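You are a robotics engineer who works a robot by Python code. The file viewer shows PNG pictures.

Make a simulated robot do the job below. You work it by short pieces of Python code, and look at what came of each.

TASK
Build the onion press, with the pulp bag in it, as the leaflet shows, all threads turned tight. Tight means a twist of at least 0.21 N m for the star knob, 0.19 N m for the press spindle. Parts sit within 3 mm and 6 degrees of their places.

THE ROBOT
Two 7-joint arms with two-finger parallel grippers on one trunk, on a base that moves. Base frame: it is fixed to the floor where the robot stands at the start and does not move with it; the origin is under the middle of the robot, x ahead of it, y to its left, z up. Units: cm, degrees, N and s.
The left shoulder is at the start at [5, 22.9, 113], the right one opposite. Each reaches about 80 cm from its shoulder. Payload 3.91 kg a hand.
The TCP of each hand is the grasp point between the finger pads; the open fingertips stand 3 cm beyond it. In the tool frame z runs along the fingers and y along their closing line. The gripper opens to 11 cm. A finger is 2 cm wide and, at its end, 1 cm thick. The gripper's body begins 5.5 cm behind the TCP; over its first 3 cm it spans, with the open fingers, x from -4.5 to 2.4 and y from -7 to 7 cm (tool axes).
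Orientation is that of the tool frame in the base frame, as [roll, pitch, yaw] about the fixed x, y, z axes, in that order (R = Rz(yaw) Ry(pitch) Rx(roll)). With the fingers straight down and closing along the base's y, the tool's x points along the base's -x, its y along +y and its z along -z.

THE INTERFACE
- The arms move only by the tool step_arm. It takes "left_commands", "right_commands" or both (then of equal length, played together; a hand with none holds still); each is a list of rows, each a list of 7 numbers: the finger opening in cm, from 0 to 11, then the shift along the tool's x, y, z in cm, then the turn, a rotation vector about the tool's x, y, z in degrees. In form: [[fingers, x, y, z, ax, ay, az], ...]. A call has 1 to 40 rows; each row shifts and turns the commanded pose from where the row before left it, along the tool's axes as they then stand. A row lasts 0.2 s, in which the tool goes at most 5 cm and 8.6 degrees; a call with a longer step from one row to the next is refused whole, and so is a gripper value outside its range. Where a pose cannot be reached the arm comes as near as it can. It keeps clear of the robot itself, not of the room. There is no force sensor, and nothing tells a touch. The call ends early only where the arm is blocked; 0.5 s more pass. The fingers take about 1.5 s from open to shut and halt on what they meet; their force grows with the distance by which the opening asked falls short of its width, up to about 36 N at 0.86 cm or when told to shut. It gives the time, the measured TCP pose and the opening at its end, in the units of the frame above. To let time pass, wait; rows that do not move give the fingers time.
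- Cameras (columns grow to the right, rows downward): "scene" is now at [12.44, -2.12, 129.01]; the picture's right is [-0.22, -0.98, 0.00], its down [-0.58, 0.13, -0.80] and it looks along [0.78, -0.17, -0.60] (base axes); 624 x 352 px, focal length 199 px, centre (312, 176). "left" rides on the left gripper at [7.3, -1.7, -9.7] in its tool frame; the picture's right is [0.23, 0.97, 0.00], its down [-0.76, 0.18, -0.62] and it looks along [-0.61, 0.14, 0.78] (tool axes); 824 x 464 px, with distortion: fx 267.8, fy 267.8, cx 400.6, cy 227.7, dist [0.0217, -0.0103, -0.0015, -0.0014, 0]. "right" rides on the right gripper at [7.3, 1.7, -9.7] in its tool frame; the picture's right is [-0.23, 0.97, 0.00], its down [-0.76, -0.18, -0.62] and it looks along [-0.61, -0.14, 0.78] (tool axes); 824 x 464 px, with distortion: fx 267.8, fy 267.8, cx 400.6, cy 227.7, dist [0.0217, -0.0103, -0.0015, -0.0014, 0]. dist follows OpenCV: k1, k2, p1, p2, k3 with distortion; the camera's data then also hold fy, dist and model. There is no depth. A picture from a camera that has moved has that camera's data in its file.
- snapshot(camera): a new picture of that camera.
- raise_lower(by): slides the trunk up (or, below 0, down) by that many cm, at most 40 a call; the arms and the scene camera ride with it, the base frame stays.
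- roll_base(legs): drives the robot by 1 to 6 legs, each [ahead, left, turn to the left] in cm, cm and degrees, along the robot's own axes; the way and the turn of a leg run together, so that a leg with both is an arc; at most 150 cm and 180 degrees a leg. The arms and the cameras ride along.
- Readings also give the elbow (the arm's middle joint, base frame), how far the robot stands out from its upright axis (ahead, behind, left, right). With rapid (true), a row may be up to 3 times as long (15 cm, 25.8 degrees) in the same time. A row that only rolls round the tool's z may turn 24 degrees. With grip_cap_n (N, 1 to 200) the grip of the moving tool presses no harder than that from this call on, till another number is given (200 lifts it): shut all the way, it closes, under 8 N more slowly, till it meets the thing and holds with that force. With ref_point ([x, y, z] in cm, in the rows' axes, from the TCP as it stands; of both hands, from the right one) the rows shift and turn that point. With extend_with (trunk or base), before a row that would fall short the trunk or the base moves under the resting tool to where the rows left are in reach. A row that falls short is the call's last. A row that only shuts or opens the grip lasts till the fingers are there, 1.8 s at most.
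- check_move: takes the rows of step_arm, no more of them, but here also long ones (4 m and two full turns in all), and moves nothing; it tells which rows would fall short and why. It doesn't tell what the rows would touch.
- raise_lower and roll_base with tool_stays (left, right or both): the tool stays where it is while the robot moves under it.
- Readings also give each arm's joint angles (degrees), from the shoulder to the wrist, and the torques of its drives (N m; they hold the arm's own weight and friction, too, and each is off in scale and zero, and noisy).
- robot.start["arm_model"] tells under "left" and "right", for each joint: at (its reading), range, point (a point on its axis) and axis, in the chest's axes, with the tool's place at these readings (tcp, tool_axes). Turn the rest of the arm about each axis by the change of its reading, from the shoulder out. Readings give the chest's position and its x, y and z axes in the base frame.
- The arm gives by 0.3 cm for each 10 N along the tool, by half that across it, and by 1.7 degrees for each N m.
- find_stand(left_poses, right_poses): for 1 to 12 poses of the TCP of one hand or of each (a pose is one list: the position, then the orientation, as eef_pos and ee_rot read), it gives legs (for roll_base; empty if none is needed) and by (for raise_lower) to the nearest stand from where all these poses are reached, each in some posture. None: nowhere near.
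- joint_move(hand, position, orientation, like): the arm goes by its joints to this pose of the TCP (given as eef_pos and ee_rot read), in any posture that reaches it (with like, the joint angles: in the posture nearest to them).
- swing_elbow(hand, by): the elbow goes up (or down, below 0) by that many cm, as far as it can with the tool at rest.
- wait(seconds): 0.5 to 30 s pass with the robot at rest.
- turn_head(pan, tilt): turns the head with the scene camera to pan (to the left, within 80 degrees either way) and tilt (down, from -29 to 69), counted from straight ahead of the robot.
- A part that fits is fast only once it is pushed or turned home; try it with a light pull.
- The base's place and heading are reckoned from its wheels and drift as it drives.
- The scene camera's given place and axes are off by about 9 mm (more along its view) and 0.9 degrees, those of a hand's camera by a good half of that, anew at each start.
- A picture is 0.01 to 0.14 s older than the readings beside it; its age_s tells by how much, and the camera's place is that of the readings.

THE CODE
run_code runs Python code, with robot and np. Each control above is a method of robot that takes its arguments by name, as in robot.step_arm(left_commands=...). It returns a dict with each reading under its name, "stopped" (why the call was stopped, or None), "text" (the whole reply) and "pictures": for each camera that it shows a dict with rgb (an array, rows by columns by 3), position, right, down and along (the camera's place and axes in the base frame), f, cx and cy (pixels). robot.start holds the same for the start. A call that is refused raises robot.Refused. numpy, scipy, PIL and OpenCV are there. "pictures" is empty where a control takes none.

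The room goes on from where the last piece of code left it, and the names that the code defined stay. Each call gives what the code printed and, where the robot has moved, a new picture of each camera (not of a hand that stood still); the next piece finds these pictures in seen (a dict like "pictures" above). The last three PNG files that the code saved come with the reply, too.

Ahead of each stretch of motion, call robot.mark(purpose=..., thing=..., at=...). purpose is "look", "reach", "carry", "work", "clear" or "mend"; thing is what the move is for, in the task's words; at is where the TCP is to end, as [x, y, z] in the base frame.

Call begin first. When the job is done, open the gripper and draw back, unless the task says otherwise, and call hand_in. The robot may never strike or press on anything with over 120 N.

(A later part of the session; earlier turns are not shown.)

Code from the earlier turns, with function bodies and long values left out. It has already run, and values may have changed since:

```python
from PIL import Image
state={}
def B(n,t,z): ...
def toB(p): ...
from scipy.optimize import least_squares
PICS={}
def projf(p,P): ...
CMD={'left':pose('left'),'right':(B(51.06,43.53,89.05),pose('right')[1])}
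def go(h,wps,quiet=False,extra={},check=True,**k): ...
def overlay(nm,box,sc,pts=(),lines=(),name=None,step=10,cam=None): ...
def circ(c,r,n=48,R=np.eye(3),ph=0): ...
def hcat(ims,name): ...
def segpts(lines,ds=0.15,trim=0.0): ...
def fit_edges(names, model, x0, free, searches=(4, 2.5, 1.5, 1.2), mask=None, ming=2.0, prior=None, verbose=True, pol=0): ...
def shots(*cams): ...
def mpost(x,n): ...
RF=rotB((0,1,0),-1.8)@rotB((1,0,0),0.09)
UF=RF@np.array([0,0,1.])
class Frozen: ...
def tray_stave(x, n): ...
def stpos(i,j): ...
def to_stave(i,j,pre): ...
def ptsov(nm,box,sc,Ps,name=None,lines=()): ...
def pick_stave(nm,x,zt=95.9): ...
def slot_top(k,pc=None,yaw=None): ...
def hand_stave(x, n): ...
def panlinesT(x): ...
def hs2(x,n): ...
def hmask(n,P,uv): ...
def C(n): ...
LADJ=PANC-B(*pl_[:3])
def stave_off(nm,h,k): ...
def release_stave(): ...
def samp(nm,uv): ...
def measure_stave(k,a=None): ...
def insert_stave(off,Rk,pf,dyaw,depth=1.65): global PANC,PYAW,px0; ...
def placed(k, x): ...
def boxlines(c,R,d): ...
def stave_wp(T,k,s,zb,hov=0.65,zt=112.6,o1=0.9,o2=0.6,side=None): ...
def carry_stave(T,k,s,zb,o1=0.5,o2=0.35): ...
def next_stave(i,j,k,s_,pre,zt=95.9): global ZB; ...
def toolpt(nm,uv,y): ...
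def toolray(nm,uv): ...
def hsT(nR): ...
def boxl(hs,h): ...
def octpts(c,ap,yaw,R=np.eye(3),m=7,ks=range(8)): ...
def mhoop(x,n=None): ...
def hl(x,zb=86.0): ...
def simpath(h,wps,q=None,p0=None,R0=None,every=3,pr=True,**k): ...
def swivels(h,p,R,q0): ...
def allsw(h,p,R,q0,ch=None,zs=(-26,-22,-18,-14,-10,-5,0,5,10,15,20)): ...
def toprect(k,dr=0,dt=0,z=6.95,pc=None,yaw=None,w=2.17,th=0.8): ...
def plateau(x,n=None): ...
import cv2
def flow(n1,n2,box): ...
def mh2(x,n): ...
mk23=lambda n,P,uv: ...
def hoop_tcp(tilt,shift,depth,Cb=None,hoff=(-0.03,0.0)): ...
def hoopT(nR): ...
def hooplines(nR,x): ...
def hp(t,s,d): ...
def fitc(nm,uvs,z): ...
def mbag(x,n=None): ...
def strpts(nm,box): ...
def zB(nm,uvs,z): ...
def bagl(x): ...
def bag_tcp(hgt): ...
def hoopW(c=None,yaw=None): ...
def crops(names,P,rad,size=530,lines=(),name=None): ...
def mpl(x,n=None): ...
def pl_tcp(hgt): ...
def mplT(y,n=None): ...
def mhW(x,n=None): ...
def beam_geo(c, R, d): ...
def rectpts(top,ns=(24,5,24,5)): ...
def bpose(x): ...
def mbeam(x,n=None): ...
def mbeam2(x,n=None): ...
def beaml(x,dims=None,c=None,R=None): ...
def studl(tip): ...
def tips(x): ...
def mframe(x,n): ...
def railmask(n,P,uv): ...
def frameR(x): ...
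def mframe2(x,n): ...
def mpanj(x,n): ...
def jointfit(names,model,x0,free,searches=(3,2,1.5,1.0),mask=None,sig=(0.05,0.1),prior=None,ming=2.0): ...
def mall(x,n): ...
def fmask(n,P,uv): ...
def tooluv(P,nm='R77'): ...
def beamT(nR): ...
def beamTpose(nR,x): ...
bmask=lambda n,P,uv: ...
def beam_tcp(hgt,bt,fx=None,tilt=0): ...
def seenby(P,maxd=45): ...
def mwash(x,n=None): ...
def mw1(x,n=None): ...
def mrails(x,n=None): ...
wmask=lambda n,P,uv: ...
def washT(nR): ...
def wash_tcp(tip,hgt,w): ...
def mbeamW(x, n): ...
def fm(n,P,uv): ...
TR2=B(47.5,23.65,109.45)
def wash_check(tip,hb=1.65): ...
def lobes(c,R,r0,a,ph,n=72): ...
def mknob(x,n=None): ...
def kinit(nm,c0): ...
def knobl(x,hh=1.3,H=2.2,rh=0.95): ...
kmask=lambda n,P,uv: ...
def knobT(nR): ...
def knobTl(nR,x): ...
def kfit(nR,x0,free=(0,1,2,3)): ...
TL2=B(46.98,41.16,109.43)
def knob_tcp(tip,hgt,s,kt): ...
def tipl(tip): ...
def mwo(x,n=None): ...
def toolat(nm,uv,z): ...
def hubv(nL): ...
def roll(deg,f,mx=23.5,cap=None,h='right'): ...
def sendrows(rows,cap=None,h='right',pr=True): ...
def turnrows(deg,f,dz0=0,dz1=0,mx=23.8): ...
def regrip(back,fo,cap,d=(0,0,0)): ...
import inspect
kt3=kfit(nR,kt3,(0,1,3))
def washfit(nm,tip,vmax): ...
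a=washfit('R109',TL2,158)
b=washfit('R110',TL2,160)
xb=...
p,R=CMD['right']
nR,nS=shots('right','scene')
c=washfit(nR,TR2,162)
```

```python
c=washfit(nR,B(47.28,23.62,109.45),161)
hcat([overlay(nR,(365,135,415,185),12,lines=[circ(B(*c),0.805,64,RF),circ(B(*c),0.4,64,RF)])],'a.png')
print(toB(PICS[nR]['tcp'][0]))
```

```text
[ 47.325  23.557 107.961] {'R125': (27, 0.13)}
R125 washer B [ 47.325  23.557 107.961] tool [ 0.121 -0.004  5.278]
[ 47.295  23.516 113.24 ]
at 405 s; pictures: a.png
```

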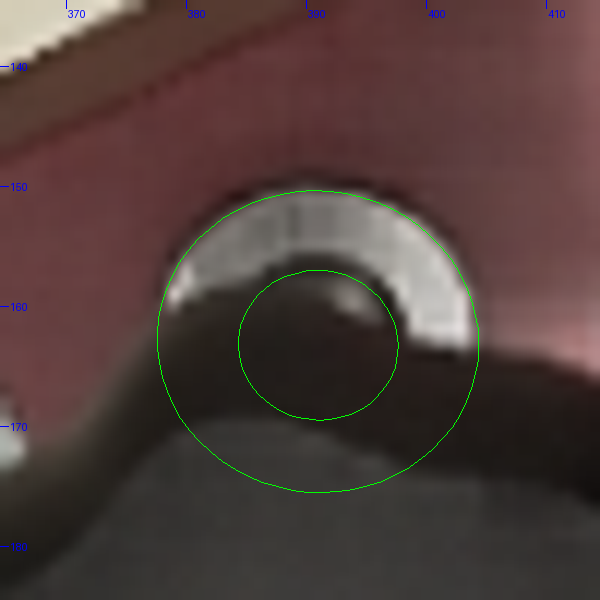

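```python
p,R=CMD['right']
r=go('right',[(p-UF*0.75+B(-0.02,-0.03,0),R,0)],v=0.3)
nR,nL,nS=shots('right','left','scene');PICS[nL]['adj']=LADJ
kt4=kfit(nR,kt3,(0,1,2,3))
hcat([overlay(nR,(350,130,440,230),6,lines=knobTl(nR,kt4)[:2]),overlay(nS,(285,150,325,200),12),overlay(nL,(425,0,470,35),12)],'a.png')
```

```text
t 406.5 stopped None
right pos [51.01, 14.56, 112.59] B [ 47.544  23.529 112.59 ] rot [179.5, 1.6, 159.3] gap 2.77 q [110.9, 15.9, -85.7, 102.1, -69.7, 95.0, -81.3] tau [10.52, 1.76, 4.64, -2.43, -0.46, -0.11, -0.09] elbowB [ 44.136  -6.266 128.09 ]
  err B [0.326 0.053 0.092] [-0.09   0.155  0.296]
shots ['R126', 'L126', 'S126']
[-0.081  0.015  1.669 -0.758  0.     0.   ] {'R126': (73, 0.12)}
at 407 s; pictures: scene, right, a.png
```

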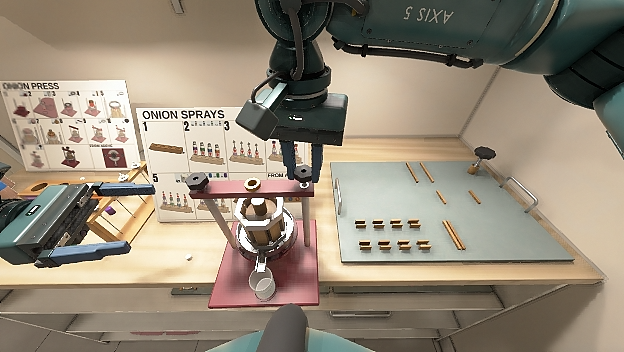

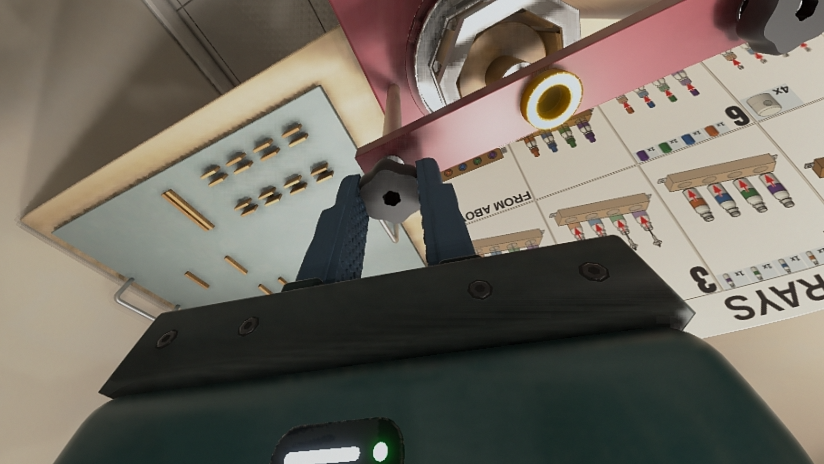

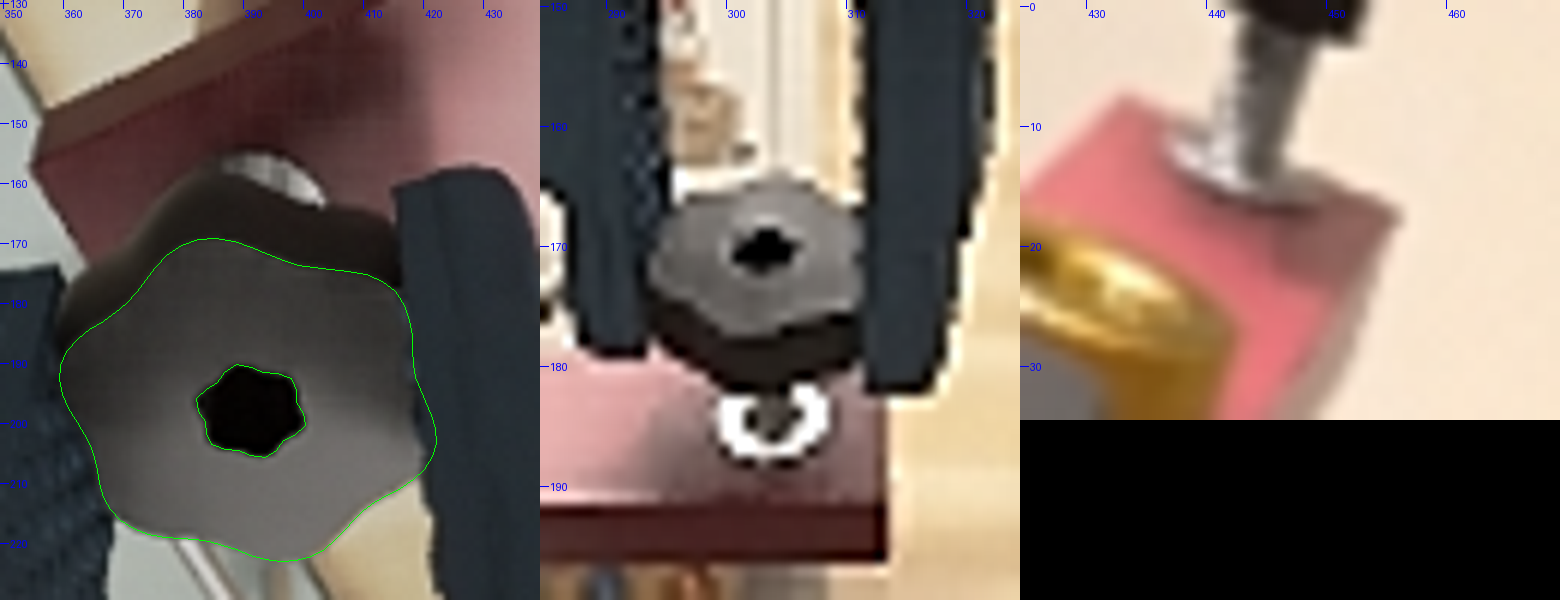

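```python
print(toB(PICS[nR]['tcp'][0]),toB(CMD['right'][0]),state['right_joint torques'])
hcat([overlay(nL,(425,-20,470,25),14,lines=knobTl(nR,kt3)[2:]+tipl(TR2)),overlay('L124',(425,-20,470,25),14)],'a.png')
```

```text
[ 47.499  23.568 112.597] [ 47.218  23.476 112.498] [10.52, 1.76, 4.64, -2.43, -0.46, -0.11, -0.09]
at 407 s; pictures: a.png
```

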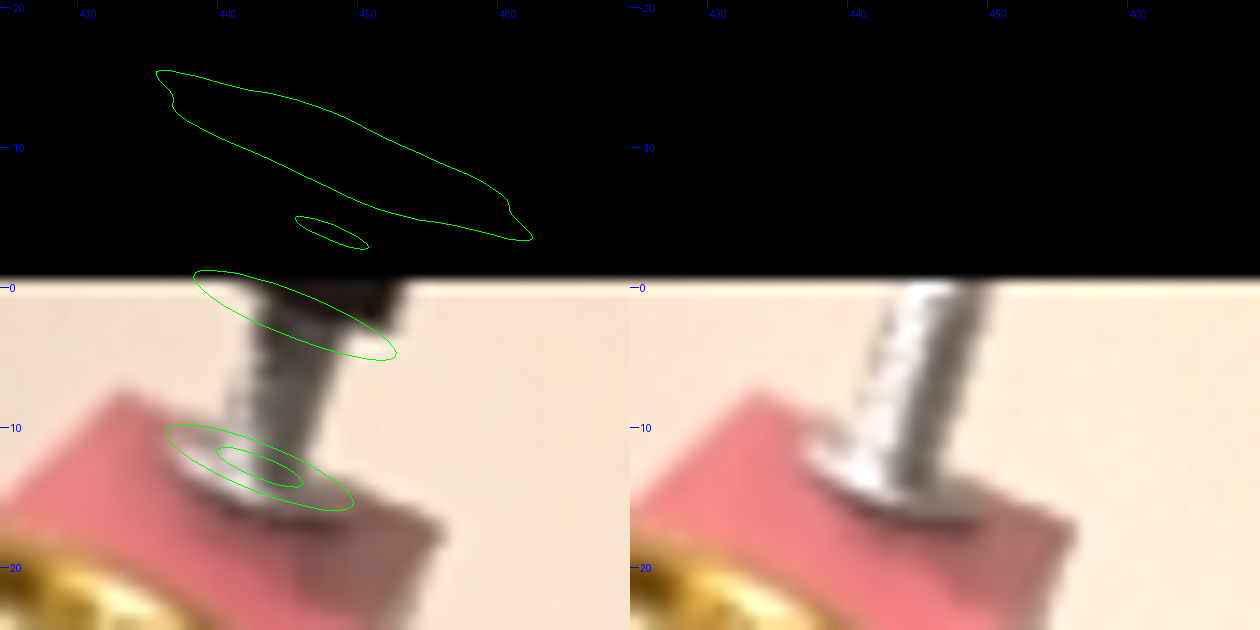

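```python
def relmove(n1,n2,Ps,hw=7):
    g=lambda n:cv2.cvtColor(PICS[n]['rgb'].astype(np.uint8),cv2.COLOR_RGB2GRAY)
    u1=projf(C(n1),np.array(Ps)).astype(np.float32);u2p=projf(C(n2),np.array(Ps)).astype(np.float32)
    u2,st,e=cv2.calcOpticalFlowPyrLK(g(n1),g(n2),u1.reshape(-1,1,2),u2p.copy().reshape(-1,1,2),winSize=(2*hw+1,2*hw+1),maxLevel=1,flags=cv2.OPTFLOW_USE_INITIAL_FLOW)
    return u1,u2p,u2.reshape(-1,2)
def onz(nm,uv,z):
    c=C(nm);f=lambda x:(projf(c,B(x[0],x[1],z))[0]-uv)
    return B(*least_squares(f,[47,25]).x,z)
Ps=[onz('R125',np.array(u),z) for u,z in(((356,151),107.8),((546,96),108.5),((241,206),86.5),((297,127),86.5),((320,85),86),((641,150),100),((770,11),110.1))]
u1,u2p,u2=relmove('R125','R126',Ps);print(np.c_[u1,u2p,u2-u2p].round(2))
c=washfit(nR,B(47.35,23.62,109.45),160)
```

```text
[[356.   151.   352.37 152.9    2.69   3.1 ]
 [546.    96.   550.81  95.81   2.01   1.89]
 [241.   206.   238.33 207.13   0.74   1.67]
 [297.   127.   294.65 127.16   1.44   1.69]
 [320.    85.   317.88  84.42   1.46   1.82]
 [641.   150.   646.3  151.3    0.33   1.58]
 [770.    11.   688.63  60.85  18.18 -49.21]]
[ 47.556  23.627 107.961] {'R126': (15, 0.11)}
R126 washer B [ 47.556  23.627 107.961] tool [0.083 0.033 4.637]
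at 407 s; pictures: none, as the robot has not moved
```

```python
p,R=CMD['right']
r=go('right',[(p-UF*0.55+B(0.03,0.03,0),R,0)],v=0.3)
nR,nL,nS=shots('right','left','scene');PICS[nL]['adj']=LADJ
kt4=kfit(nR,kt3,(0,1,3))
hcat([overlay(nR,(350,130,440,230),6,lines=knobTl(nR,kt4)[:2]),overlay(nS,(285,150,325,200),12),overlay(nL,(425,0,470,35),12)],'a.png')
```

```text
t 407.6 stopped None
right pos [50.78, 14.65, 112.01] B [ 47.301  23.576 112.01 ] rot [179.7, 1.6, 159.4] gap 2.77 q [110.4, 16.0, -86.1, 102.5, -70.2, 94.6, -81.1] tau [10.79, 2.28, 4.65, -2.32, -0.82, -0.2, -0.04] elbowB [ 44.329  -6.21  127.79 ]
  err B [0.036 0.07  0.061] [0.107 0.156 0.196]
shots ['R127', 'L127', 'S127']
[ 0.009  0.045  1.506 -0.156  0.     0.   ] {'R127': (74, 0.16)}
at 408 s; pictures: scene, right, a.png
```

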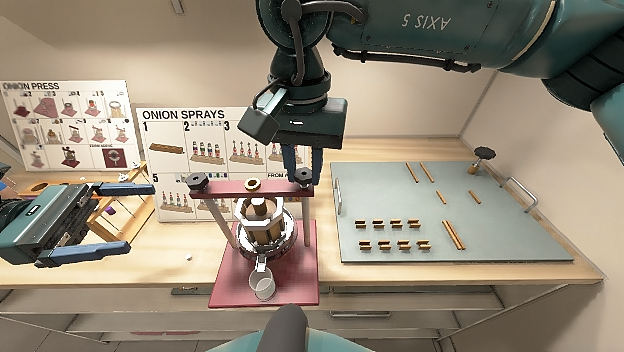

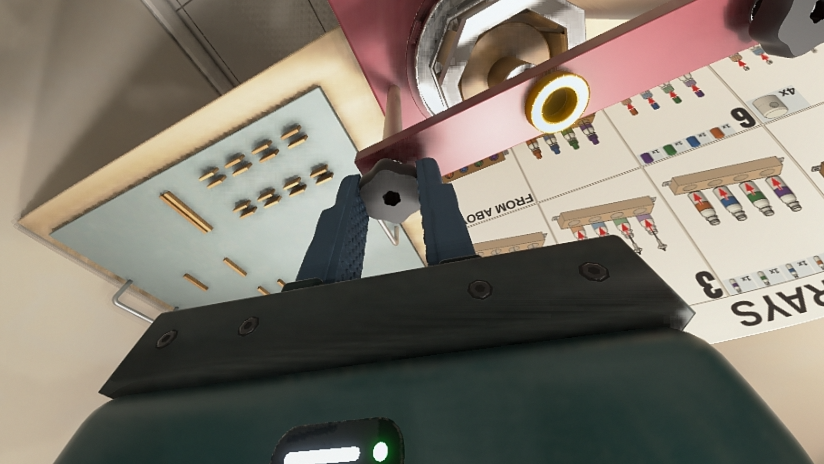

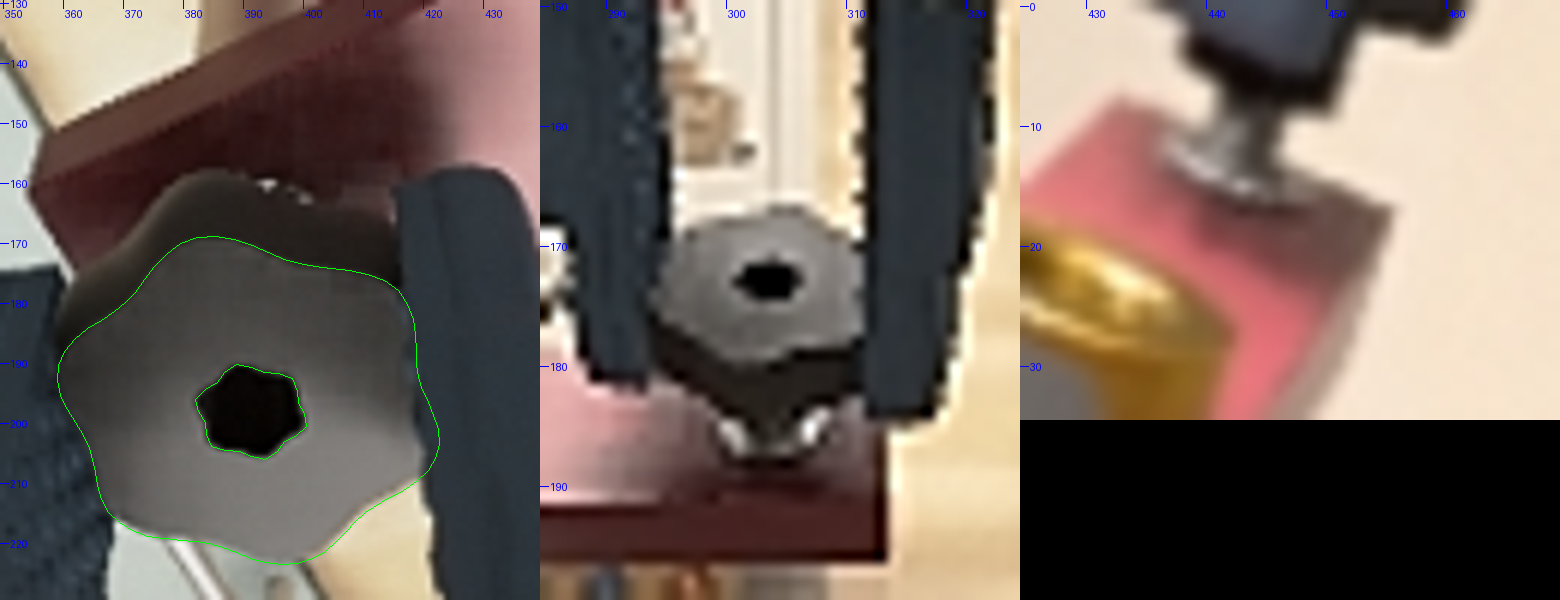

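```python
print(projf(C(nL),np.array([TR2,TR2+B(0.1,0,0),TR2+B(0,0.1,0),TR2+B(0,0,0.1)])))
def flow(n1,n2,uv,hw=6):
    g=lambda n:cv2.cvtColor(PICS[n]['rgb'].astype(np.uint8),cv2.COLOR_RGB2GRAY)
    u1=np.array(uv,np.float32).reshape(-1,1,2)
    u2,st,e=cv2.calcOpticalFlowPyrLK(g(n1),g(n2),u1,None,winSize=(2*hw+1,2*hw+1),maxLevel=1)
    return (u2-u1).reshape(-1,2).round(2)
Image.fromarray(PICS[nL]['rgb'].astype(np.uint8)).save('a.png')
pts=[(456,18),(440,30),(400,20)]
for n_ in('L126','L127'): print(flow('L124',n_,pts))
print(flow('S124','S127',[(253,185),(312,196),(197,182),(208,306),(319,305)],4))
```

```text
[[447.99   -4.087]
 [447.13   -4.414]
 [447.826  -3.96 ]
 [448.321  -5.268]]
[[-0.01 -0.23]
 [ 0.19 -0.79]
 [-0.2  -0.37]]
[[ -0.16  -0.13]
 [  5.59 -16.19]
 [ -0.65  -0.28]]
[[-0.08 -0.07]
 [ 0.04 -0.05]
 [ 0.11 -0.19]
 [ 0.19 -0.27]
 [-0.17 -0.15]]
at 408 s; pictures: a.png
```

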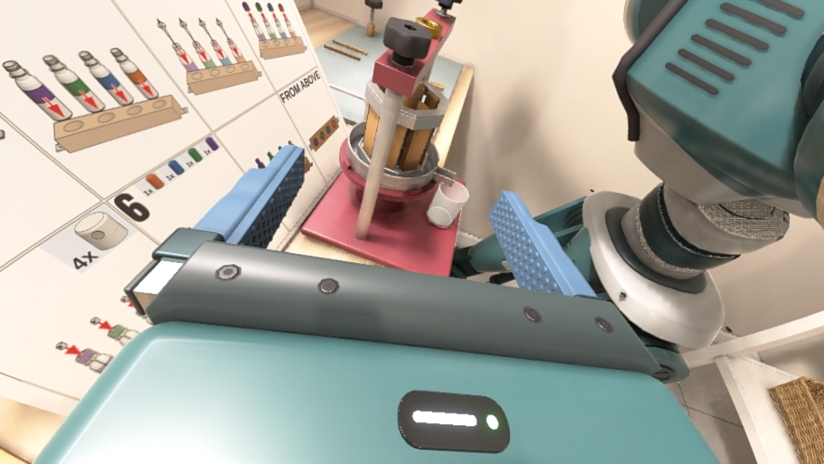

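```python
robot.mark(purpose='work',thing='second star knob',at=[float(x) for x in CMD['right'][0]])
p,R=CMD['right']
rows=turnrows(215,0,0.03,0.05);d=R.T@B(-0.1,0,0);rows[0][1]+=d[0];rows[0][2]+=d[1]
r=sendrows(rows,cap=14);tot2=215
nR,nL,nS=shots('right','left','scene');PICS[nL]['adj']=LADJ
print(flow('L124',nL,[(400,20),(410,40),(385,60)]))
hcat([overlay(nR,(350,130,440,230),6),overlay(nS,(285,150,325,200),12),overlay(nL,(425,0,470,35),12)],'a.png')
```

```text
t 410.2 gap 2.82 q [137.4, 11.0, -115.3, 103.1, -47.2, 70.6, 120.2] tau [10.34, 1.88, 4.63, -3.98, 0.5, -0.36, 0.0] err [ 0.214 -0.038 -0.045] [0.148 0.108 0.685] z 111.82
shots ['R128', 'L128', 'S128']
[[ 0.49 -0.17]
 [ 0.07 -0.3 ]
 [-0.   -0.14]]
at 410 s; pictures: scene, right, a.png
```

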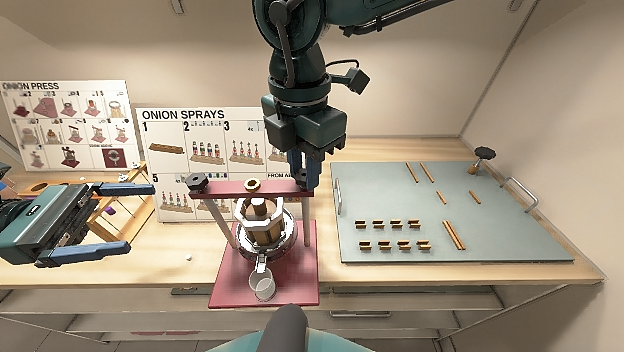

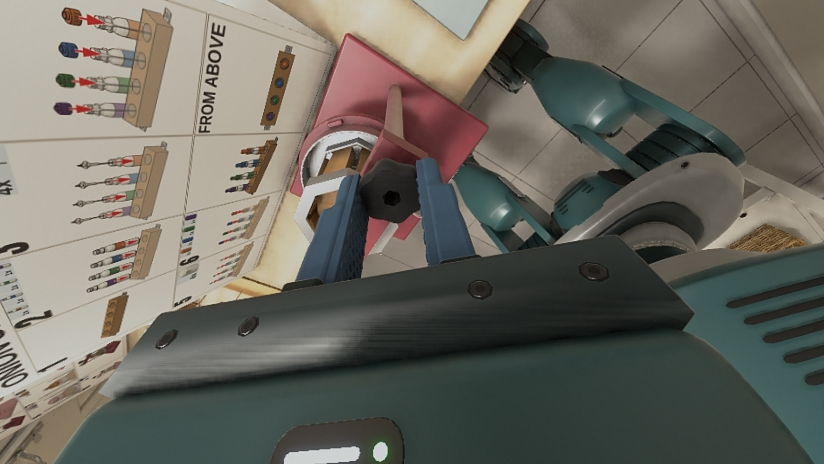

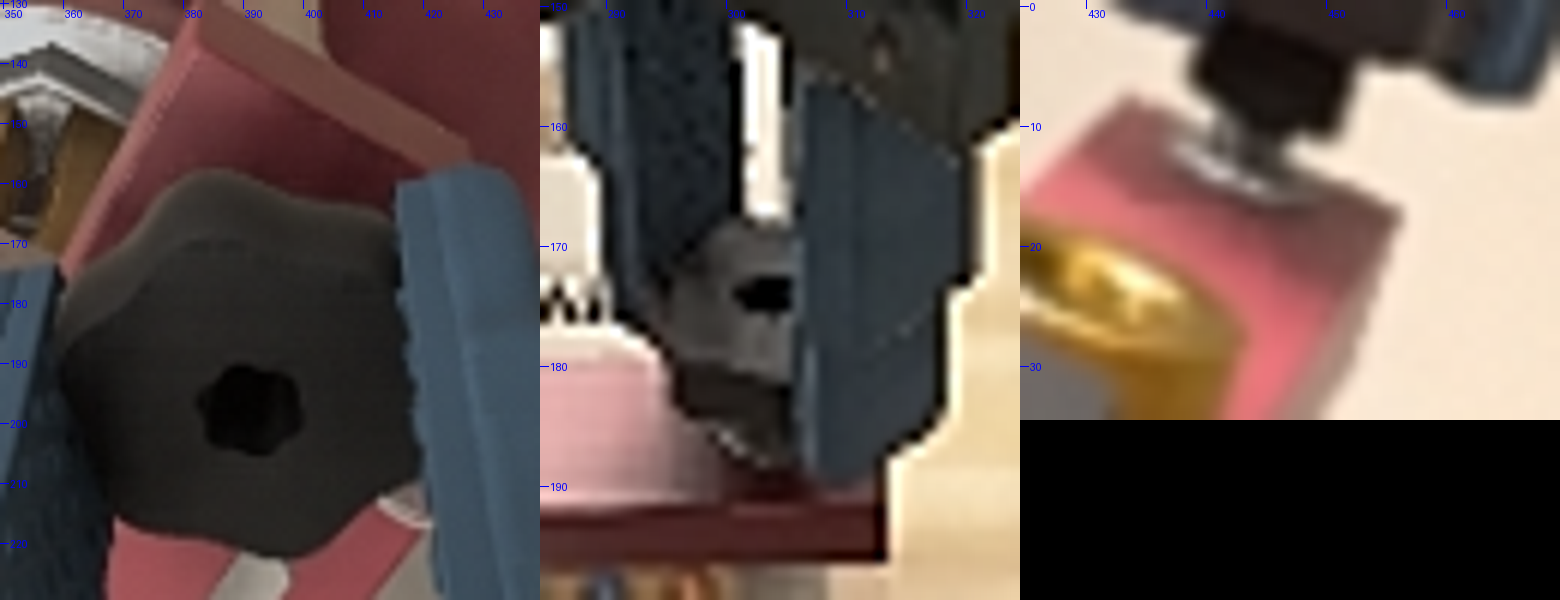

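```python
print([j['range'] for j in robot.start['arm_model']['right']['joints']] if 'joints' in robot.start['arm_model']['right'] else robot.start['arm_model']['right'])
print(toB(np.array(state['right_elbow'])) if 'right_elbow' in state else list(state))
print(robot.check_move(right_commands=turnrows(-300,3.9))['text'])
```

```text
{'at': [121.17, 38.26, -62.89, 116.29, -42.83, 115.16, -84.52], 'range': [[-66.0, 170.0], [-23.0, 147.0], [-147.0, 147.0], [2.0, 144.0], [-164.0, 164.0], [-115.0, 115.0], [-172.0, 172.0]], 'point': [[5.0, -16.46, 0.0], [5.0, -22.9, 0.0], [11.25, -28.66, 3.78], [26.3, -40.7, 13.95], [26.88, -32.54, 19.36], [25.12, -14.16, 28.04], [25.12, -14.16, 22.54]], 'axis': [[0.0, -1.0, 0.0], [0.5177, 0.0, -0.8556], [0.6718, -0.6192, 0.4065], [-0.7022, -0.3579, 0.6155], [-0.0863, 0.9009, 0.4254], [-0.9954, -0.0955, 0.0003], [-0.0004, 0.0002, -1.0]], 'slides': [False, False, False, False, False, False, False], 'tcp': [25.12, -14.16, 9.04], 'tool_axes': [[-1.0, 0.0, 0.0004], [0.0, 1.0, 0.0002], [-0.0004, 0.0002, -1.0]]}
[ 37.384  -3.763 139.   ]
every row is in reach
at 410 s; pictures: scene
```

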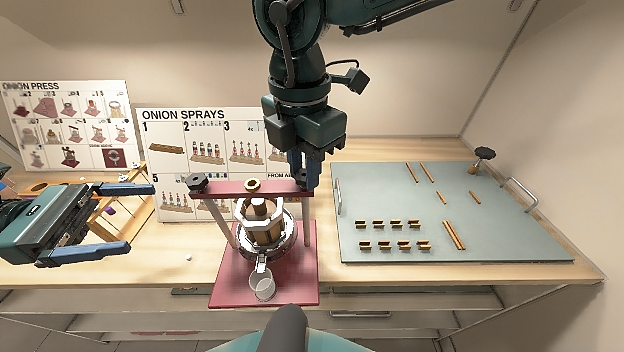

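```python
r=regrip(300,3.9,13,(0,0,0.0))
r=sendrows(turnrows(300,0,0.05,0.05));tot2+=300
nR,nL,nS=shots('right','left','scene');PICS[nL]['adj']=LADJ
print(flow('L124',nL,[(400,20),(410,40),(385,60)]),toB(CMD['right'][0]))
hcat([overlay(nR,(350,130,440,230),6),overlay(nS,(285,150,325,200),12),overlay(nL,(425,0,470,35),12)],'a.png')
```

```text
t 415.0 gap 2.83 q [102.8, 15.0, -78.3, 102.9, -76.1, 101.4, -163.8] tau [11.11, 0.85, 5.02, -1.1, -0.04, 0.05, -0.09] err [0.385 0.136 0.145] [ 0.087 -0.041  0.211] z 112.01
t 418.2 gap 2.83 q [137.2, 10.8, -115.3, 102.9, -47.1, 70.7, 120.0] tau [10.03, 3.1, 3.47, -3.51, -0.12, -0.31, 0.01] err [ 0.167  0.035 -0.045] [-0.145 -0.     0.387] z 111.72
shots ['R129', 'L129', 'S129']
[[ 0.43 -0.39]
 [-0.91 -0.91]
 [-0.69 -0.38]] [ 47.171  23.507 111.765]
at 418 s; pictures: scene, a.png
```

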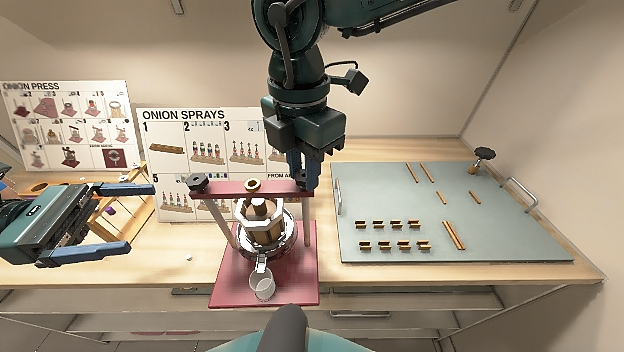

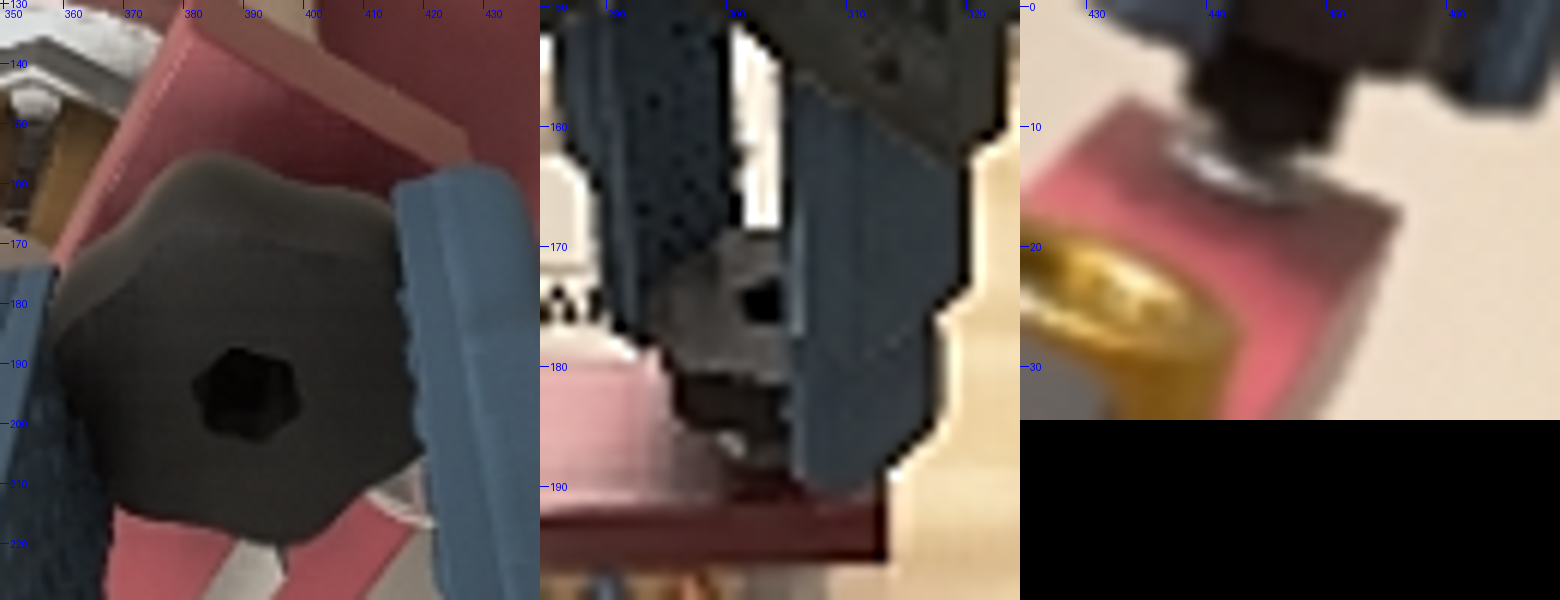

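```python
r=regrip(300,3.9,13,(0.04,0,-0.03))
r=sendrows(turnrows(300,0,0.05,0.05));tot2+=300
nR,nL,nS=shots('right','left','scene');PICS[nL]['adj']=LADJ
print(toB(CMD['right'][0]))
hcat([overlay(nR,(350,130,440,230),6),overlay(nS,(285,150,325,200),12),overlay(nL,(425,0,470,35),12)],'a.png')
```

```text
t 423.0 gap 2.83 q [103.1, 15.0, -78.4, 102.7, -75.8, 101.4, -163.9] tau [11.33, 0.62, 4.94, -1.03, -0.09, 0.03, 0.01] err [0.159 0.194 0.115] [-0.214 -0.144  0.114] z 111.85
t 426.3 gap 2.83 q [135.7, 11.5, -113.8, 102.9, -48.6, 71.8, 121.1] tau [9.87, 1.99, 3.68, -3.5, -0.04, -0.17, -0.01] err [ 0.166 -0.028  0.054] [-0.144 -0.1    0.39 ] z 111.69
shots ['R130', 'L130', 'S130']
[ 47.214  23.507 111.636]
at 426 s; pictures: scene, a.png
```

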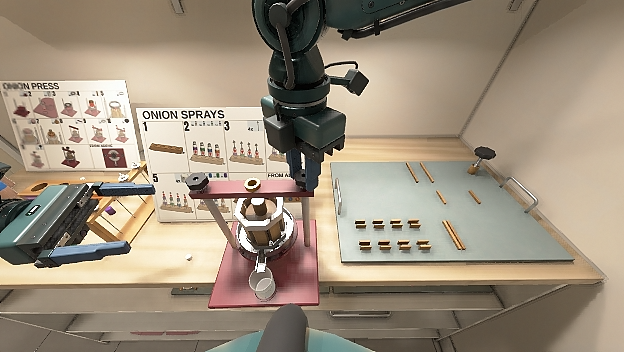

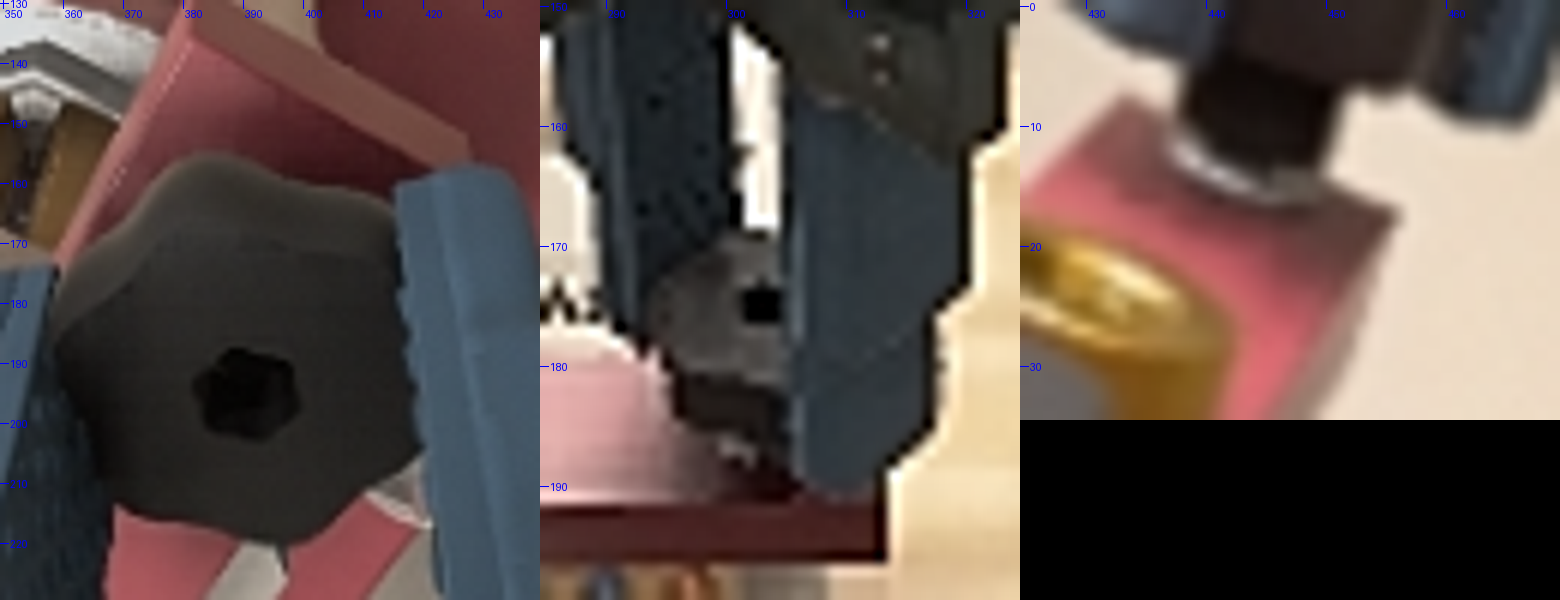

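```python
r=regrip(300,3.9,16,(0,0,-0.02))
done=0
while done<300:
    r=sendrows(turnrows(100,0,0.01,0.015));tot2+=100;done+=100
    if r['right_joint torques'][6]>0.1: break
print(tot2,done)
nR,nL,nS=shots('right','left','scene');PICS[nL]['adj']=LADJ
hcat([overlay(nR,(350,130,440,230),6),overlay(nS,(285,150,325,200),12),overlay(nL,(425,0,470,35),12)],'a.png')
```

```text
t 431.2 gap 2.83 q [102.8, 15.0, -78.8, 103.1, -76.3, 101.1, -163.7] tau [11.31, 0.67, 5.01, -0.92, -0.1, 0.04, -0.04] err [0.243 0.047 0.074] [0.086 0.159 0.205] z 111.69
t 432.8 gap 2.82 q [110.9, 16.0, -87.2, 103.0, -70.3, 93.7, -66.1] tau [10.97, 0.24, 5.07, -0.89, 0.45, -0.6, 0.01] err [ 0.234 -0.016  0.089] [ 0.151 -0.111  0.288] z 111.68
t 434.3 gap 2.82 q [121.3, 15.7, -98.5, 103.1, -62.2, 84.0, 29.9] tau [10.67, 0.75, 4.62, -3.14, -0.24, -0.69, 0.03] err [-0.028 -0.033  0.054] [ 0.015 -0.116  0.412] z 111.62
t 435.8 gap 2.82 q [135.4, 11.6, -113.7, 103.0, -48.9, 71.7, 121.0] tau [9.93, 2.57, 3.11, -4.64, -0.42, -0.25, -0.01] err [ 0.084  0.018 -0.011] [-0.038 -0.307  0.094] z 111.53
1115 300
shots ['R131', 'L131', 'S131']
at 436 s; pictures: scene, a.png
```

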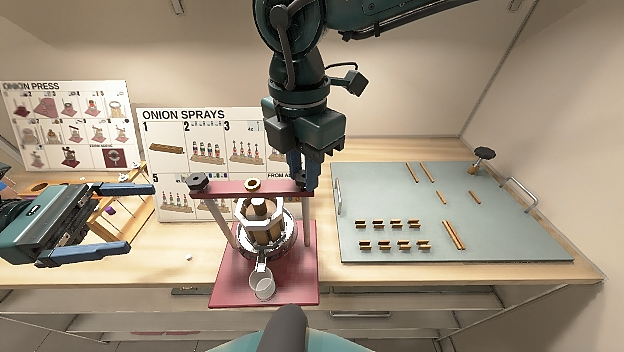

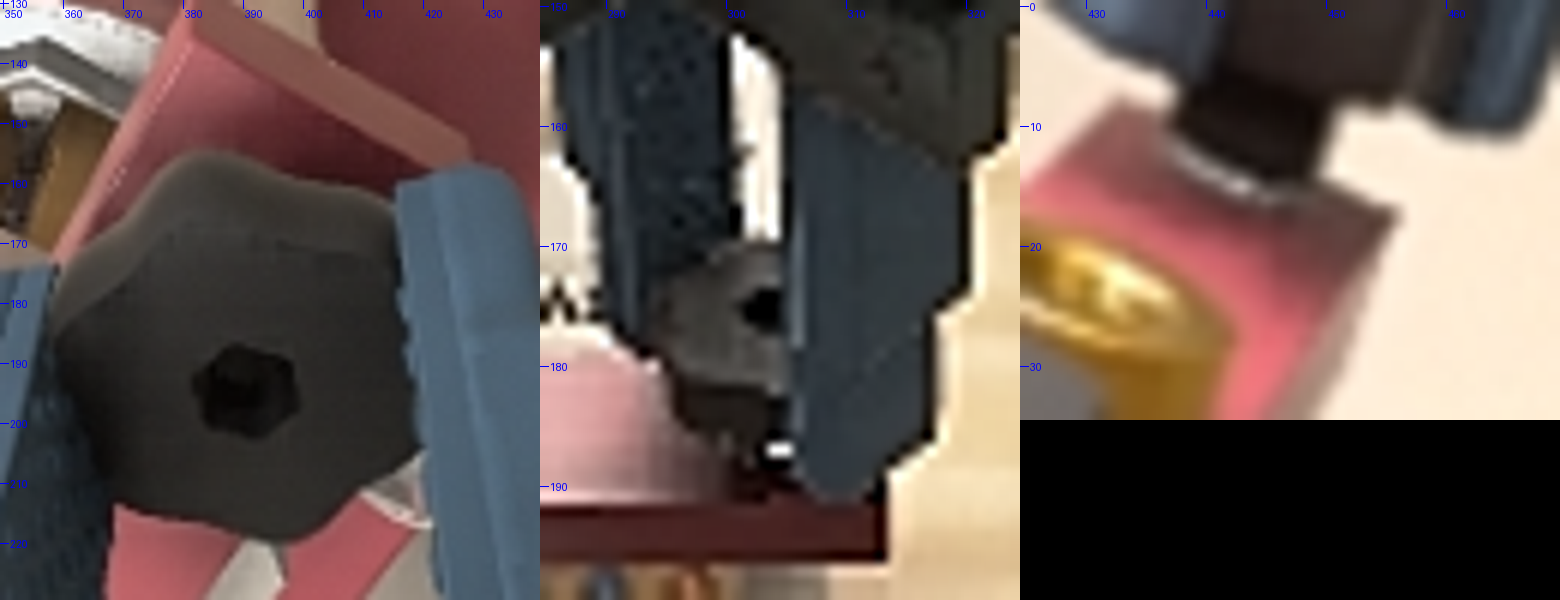

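```python
r=regrip(300,3.9,20,(0,0,0.0))
done=0;tq=0
while done<300:
    st=60 if tq<0.08 else (40 if tq<0.2 else 20)
    st=min(st,300-done)
    r=sendrows(turnrows(st,0,0.005,0.005));tot2+=st;done+=st;tq=r['right_joint torques'][6]
    if tq>0.35: break
print(tot2,done)
nR,nL,nS=shots('right','left','scene');PICS[nL]['adj']=LADJ
hcat([overlay(nR,(350,130,440,230),6),overlay(nS,(285,150,325,200),12),overlay(nL,(425,0,470,35),12)],'a.png')
```

```text
t 440.2 gap 2.82 q [102.2, 14.7, -78.3, 102.8, -76.5, 101.7, -163.8] tau [10.89, 0.59, 4.9, -0.91, -0.06, 0.02, -0.11] err [0.083 0.079 0.149] [-0.115  0.356  0.099] z 111.69
t 441.4 gap 2.78 q [106.4, 15.7, -82.7, 102.9, -73.5, 97.4, -105.0] tau [11.35, 0.54, 4.88, -1.26, -0.06, -0.16, 0.01] err [0.26  0.111 0.099] [-0.173  0.163  0.206] z 111.63
t 442.5 gap 2.78 q [112.0, 16.3, -88.3, 103.1, -69.4, 92.5, -46.3] tau [11.26, 0.2, 5.21, -0.75, 0.41, -0.57, -0.01] err [ 0.206 -0.153  0.009] [-0.155 -0.001  0.387] z 111.53
t 443.6 gap 2.78 q [118.5, 15.9, -95.4, 103.3, -64.7, 86.6, 11.4] tau [10.77, -0.03, 5.23, -2.64, -0.07, -1.01, -0.03] err [ 0.026 -0.226 -0.001] [-0.19  -0.072  0.608] z 111.51
t 444.7 gap 2.78 q [125.7, 14.8, -103.2, 103.2, -58.6, 80.1, 67.6] tau [10.66, 1.31, 4.49, -3.77, -0.27, -0.64, 0.01] err [-0.044  0.096  0.059] [-0.124  0.037  0.107] z 111.56
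t 445.9 gap 2.78 q [134.2, 11.9, -112.4, 103.0, -50.3, 72.8, 121.9] tau [10.18, 2.52, 2.84, -4.43, -0.4, -0.09, 0.1] err [0.038 0.091 0.049] [-0.136 -0.009 -0.012] z 111.54
1415 300
shots ['R132', 'L132', 'S132']
at 446 s; pictures: scene, a.png
```

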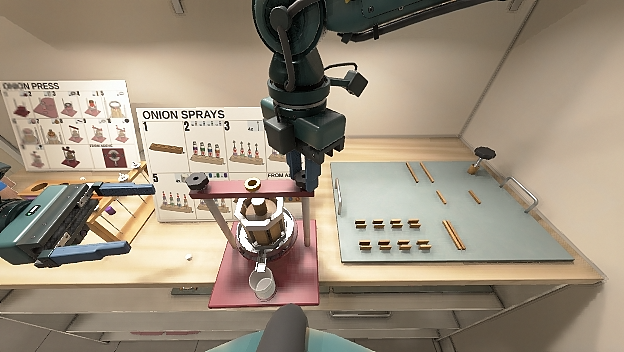

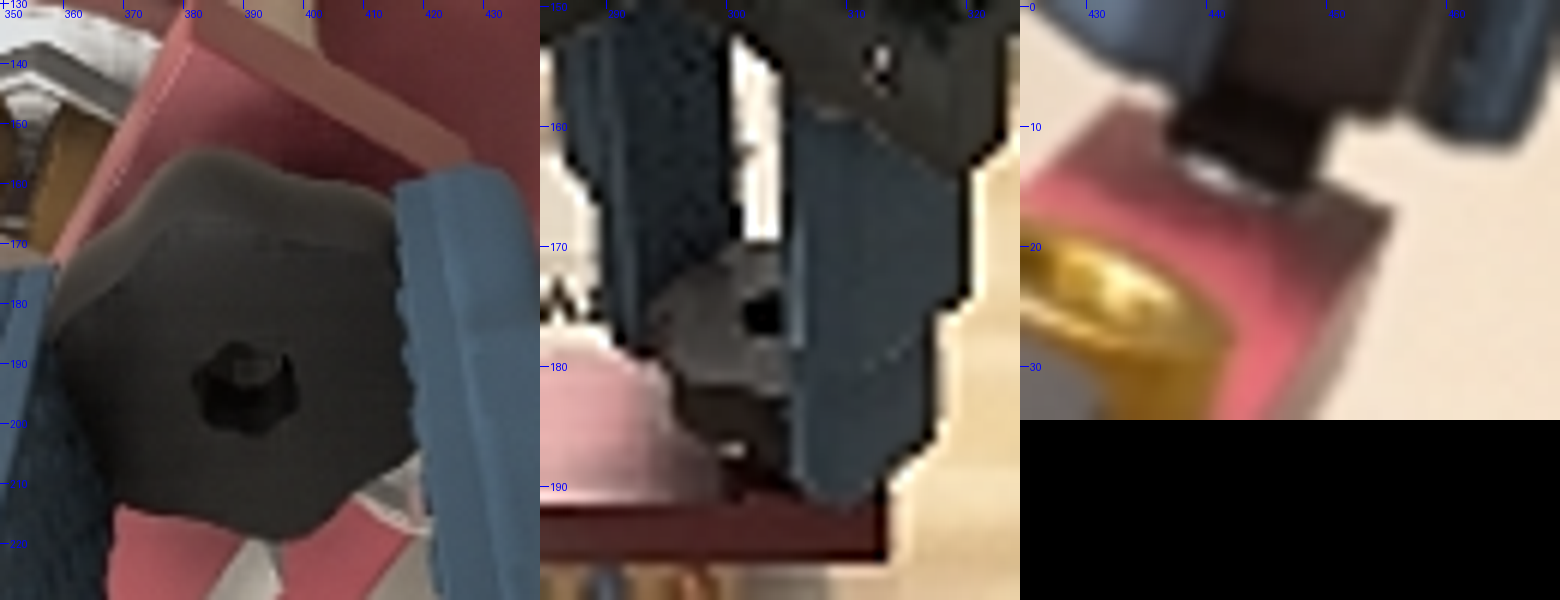

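```python
r=regrip(180,3.9,20,(0,0,0.03))
done=0;tq=0.1
while done<190:
    st=48 if tq<0.15 else (32 if tq<0.24 else 16)
    r=sendrows(turnrows(st,0,0.003,0.003));tot2+=st;done+=st;tq=r['right_joint torques'][6]
    if tq>0.36: break
print(tot2,done)
nR,nL,nS=shots('right','left','scene');PICS[nL]['adj']=LADJ
hcat([overlay(nR,(350,130,440,230),6),overlay(nS,(285,150,325,200),12),overlay(nL,(425,0,470,35),12)],'a.png')
```

```text
t 449.3 gap 2.81 q [111.4, 16.1, -88.1, 103.1, -69.7, 92.7, -46.5] tau [10.81, 0.01, 5.37, -2.13, -0.2, -0.51, 0.0] err [ 0.158 -0.121 -0.011] [0.138 0.207 0.092] z 111.51
t 450.5 gap 2.83 q [116.5, 16.1, -93.4, 103.2, -66.1, 88.1, -0.7] tau [11.1, 0.83, 4.36, -2.39, -0.01, -0.05, 0.24] err [ 0.168 -0.119 -0.015] [ 0.094  0.025 -0.295] z 111.5
t 451.2 gap 2.83 q [118.0, 16.0, -95.0, 103.2, -65.0, 86.7, 14.6] tau [11.06, 0.97, 4.49, -2.16, 0.05, -0.06, 0.28] err [ 0.168 -0.119 -0.009] [-0.024  0.037 -0.288] z 111.5
t 451.9 gap 2.83 q [120.5, 15.5, -97.7, 103.1, -63.0, 84.6, 29.8] tau [10.88, 0.43, 4.85, -3.09, 0.11, -0.37, 0.32] err [ 0.178 -0.117 -0.003] [-0.073 -0.001 -0.185] z 111.5
t 452.8 gap 2.83 q [122.1, 15.3, -99.5, 103.0, -61.6, 83.1, 44.7] tau [10.79, 1.54, 4.65, -2.42, 0.14, -0.64, 0.42] err [ 0.187 -0.115  0.003] [-0.025 -0.046 -0.486] z 111.5
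1511 96
shots ['R133', 'L133', 'S133']
at 453 s; pictures: scene, right, a.png
```

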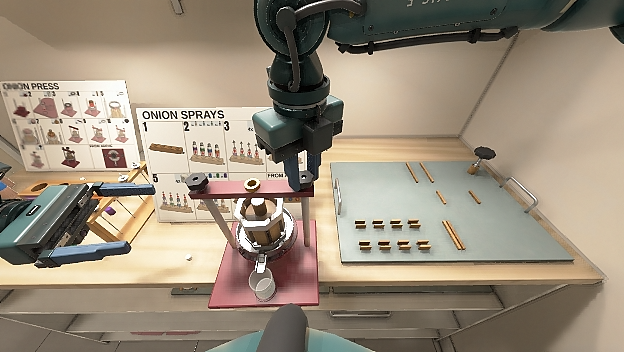

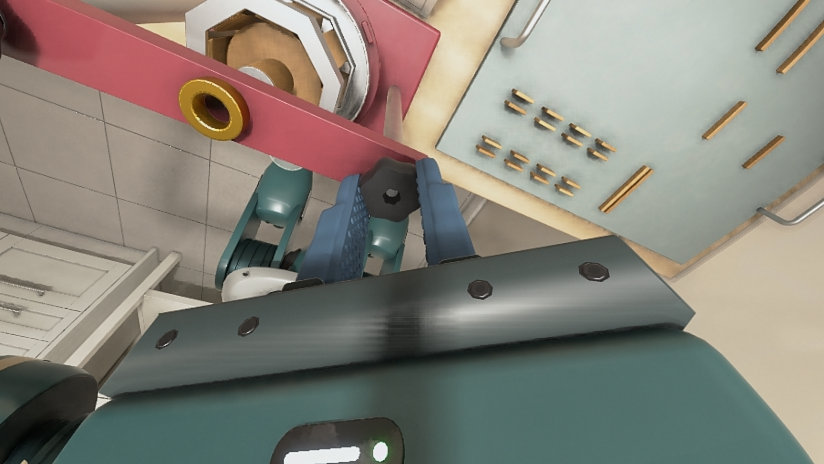

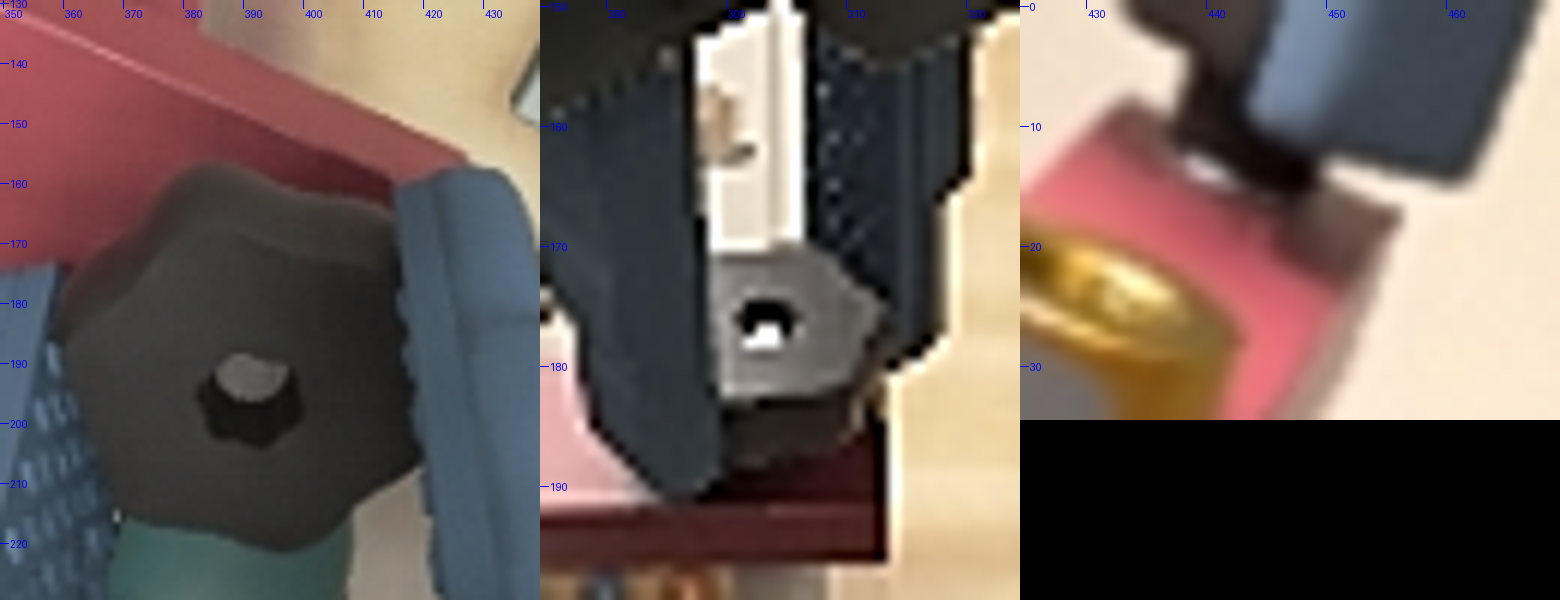

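```python
SP=B(75.5,-32.7,92)
L_=seenby(SP,70);print(L_)
```

```text
(np.float64(18.8), 'R69', array([474., 227.]), array([ 62.8, -25.7, 104. ]))
(np.float64(33.6), 'R88', array([748., 384.]), array([55.4, -6.9, 99.8]))
(np.float64(33.6), 'R89', array([748., 384.]), array([55.4, -6.9, 99.8]))
(np.float64(34.0), 'R90', array([734., 367.]), array([ 55.3,  -6.9, 101. ]))
(np.float64(34.1), 'R87', array([735., 369.]), array([ 55.3,  -6.8, 100.9]))
(np.float64(36.4), 'R95', array([806., 373.]), array([51.2, -6.8, 99.8]))
(np.float64(36.5), 'R94', array([793., 357.]), array([ 51.2,  -7.1, 101.1]))
(np.float64(36.7), 'R96', array([790., 359.]), array([ 51.2,  -6.8, 101. ]))
(np.float64(45.2), 'R45', array([704., 349.]), array([ 50.1,   1.9, 106.1]))
(np.float64(47.9), 'R15', array([729., 327.]), array([ 82.4,  -1.8, 127.9]))
(np.float64(49.6), 'R74', array([796., 394.]), array([ 69.6,  15.6, 101.5]))
(np.float64(50.2), 'R73', array([768., 361.]), array([ 69.4,  15.5, 104.8]))
(np.float64(51.1), 'R16', array([689., 140.]), array([ 59.9,  -2. , 129.7]))
(np.float64(67.4), 'L16', array([660., 167.]), array([ 59.5,  20.5, 130.3]))
['R69', 'R88', 'R89', 'R90', 'R87', 'R95', 'R94', 'R96', 'R45', 'R15', 'R74', 'R73', 'R16', 'L16']
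at 453 s; pictures: none, as the robot has not moved
```

```python
crops(['R69','R88','R95'],B(75.5,-32.7,90.5),7.5,size=600,name='a.png');crops(['R15','R16','R73'],B(75.5,-32.7,90.5),7.5,size=600,name='b.png')
Image.fromarray(PICS['R69']['rgb'].astype(np.uint8)).save('c.png')
```

```text
at 453 s; pictures: a.png, b.png, c.png
```

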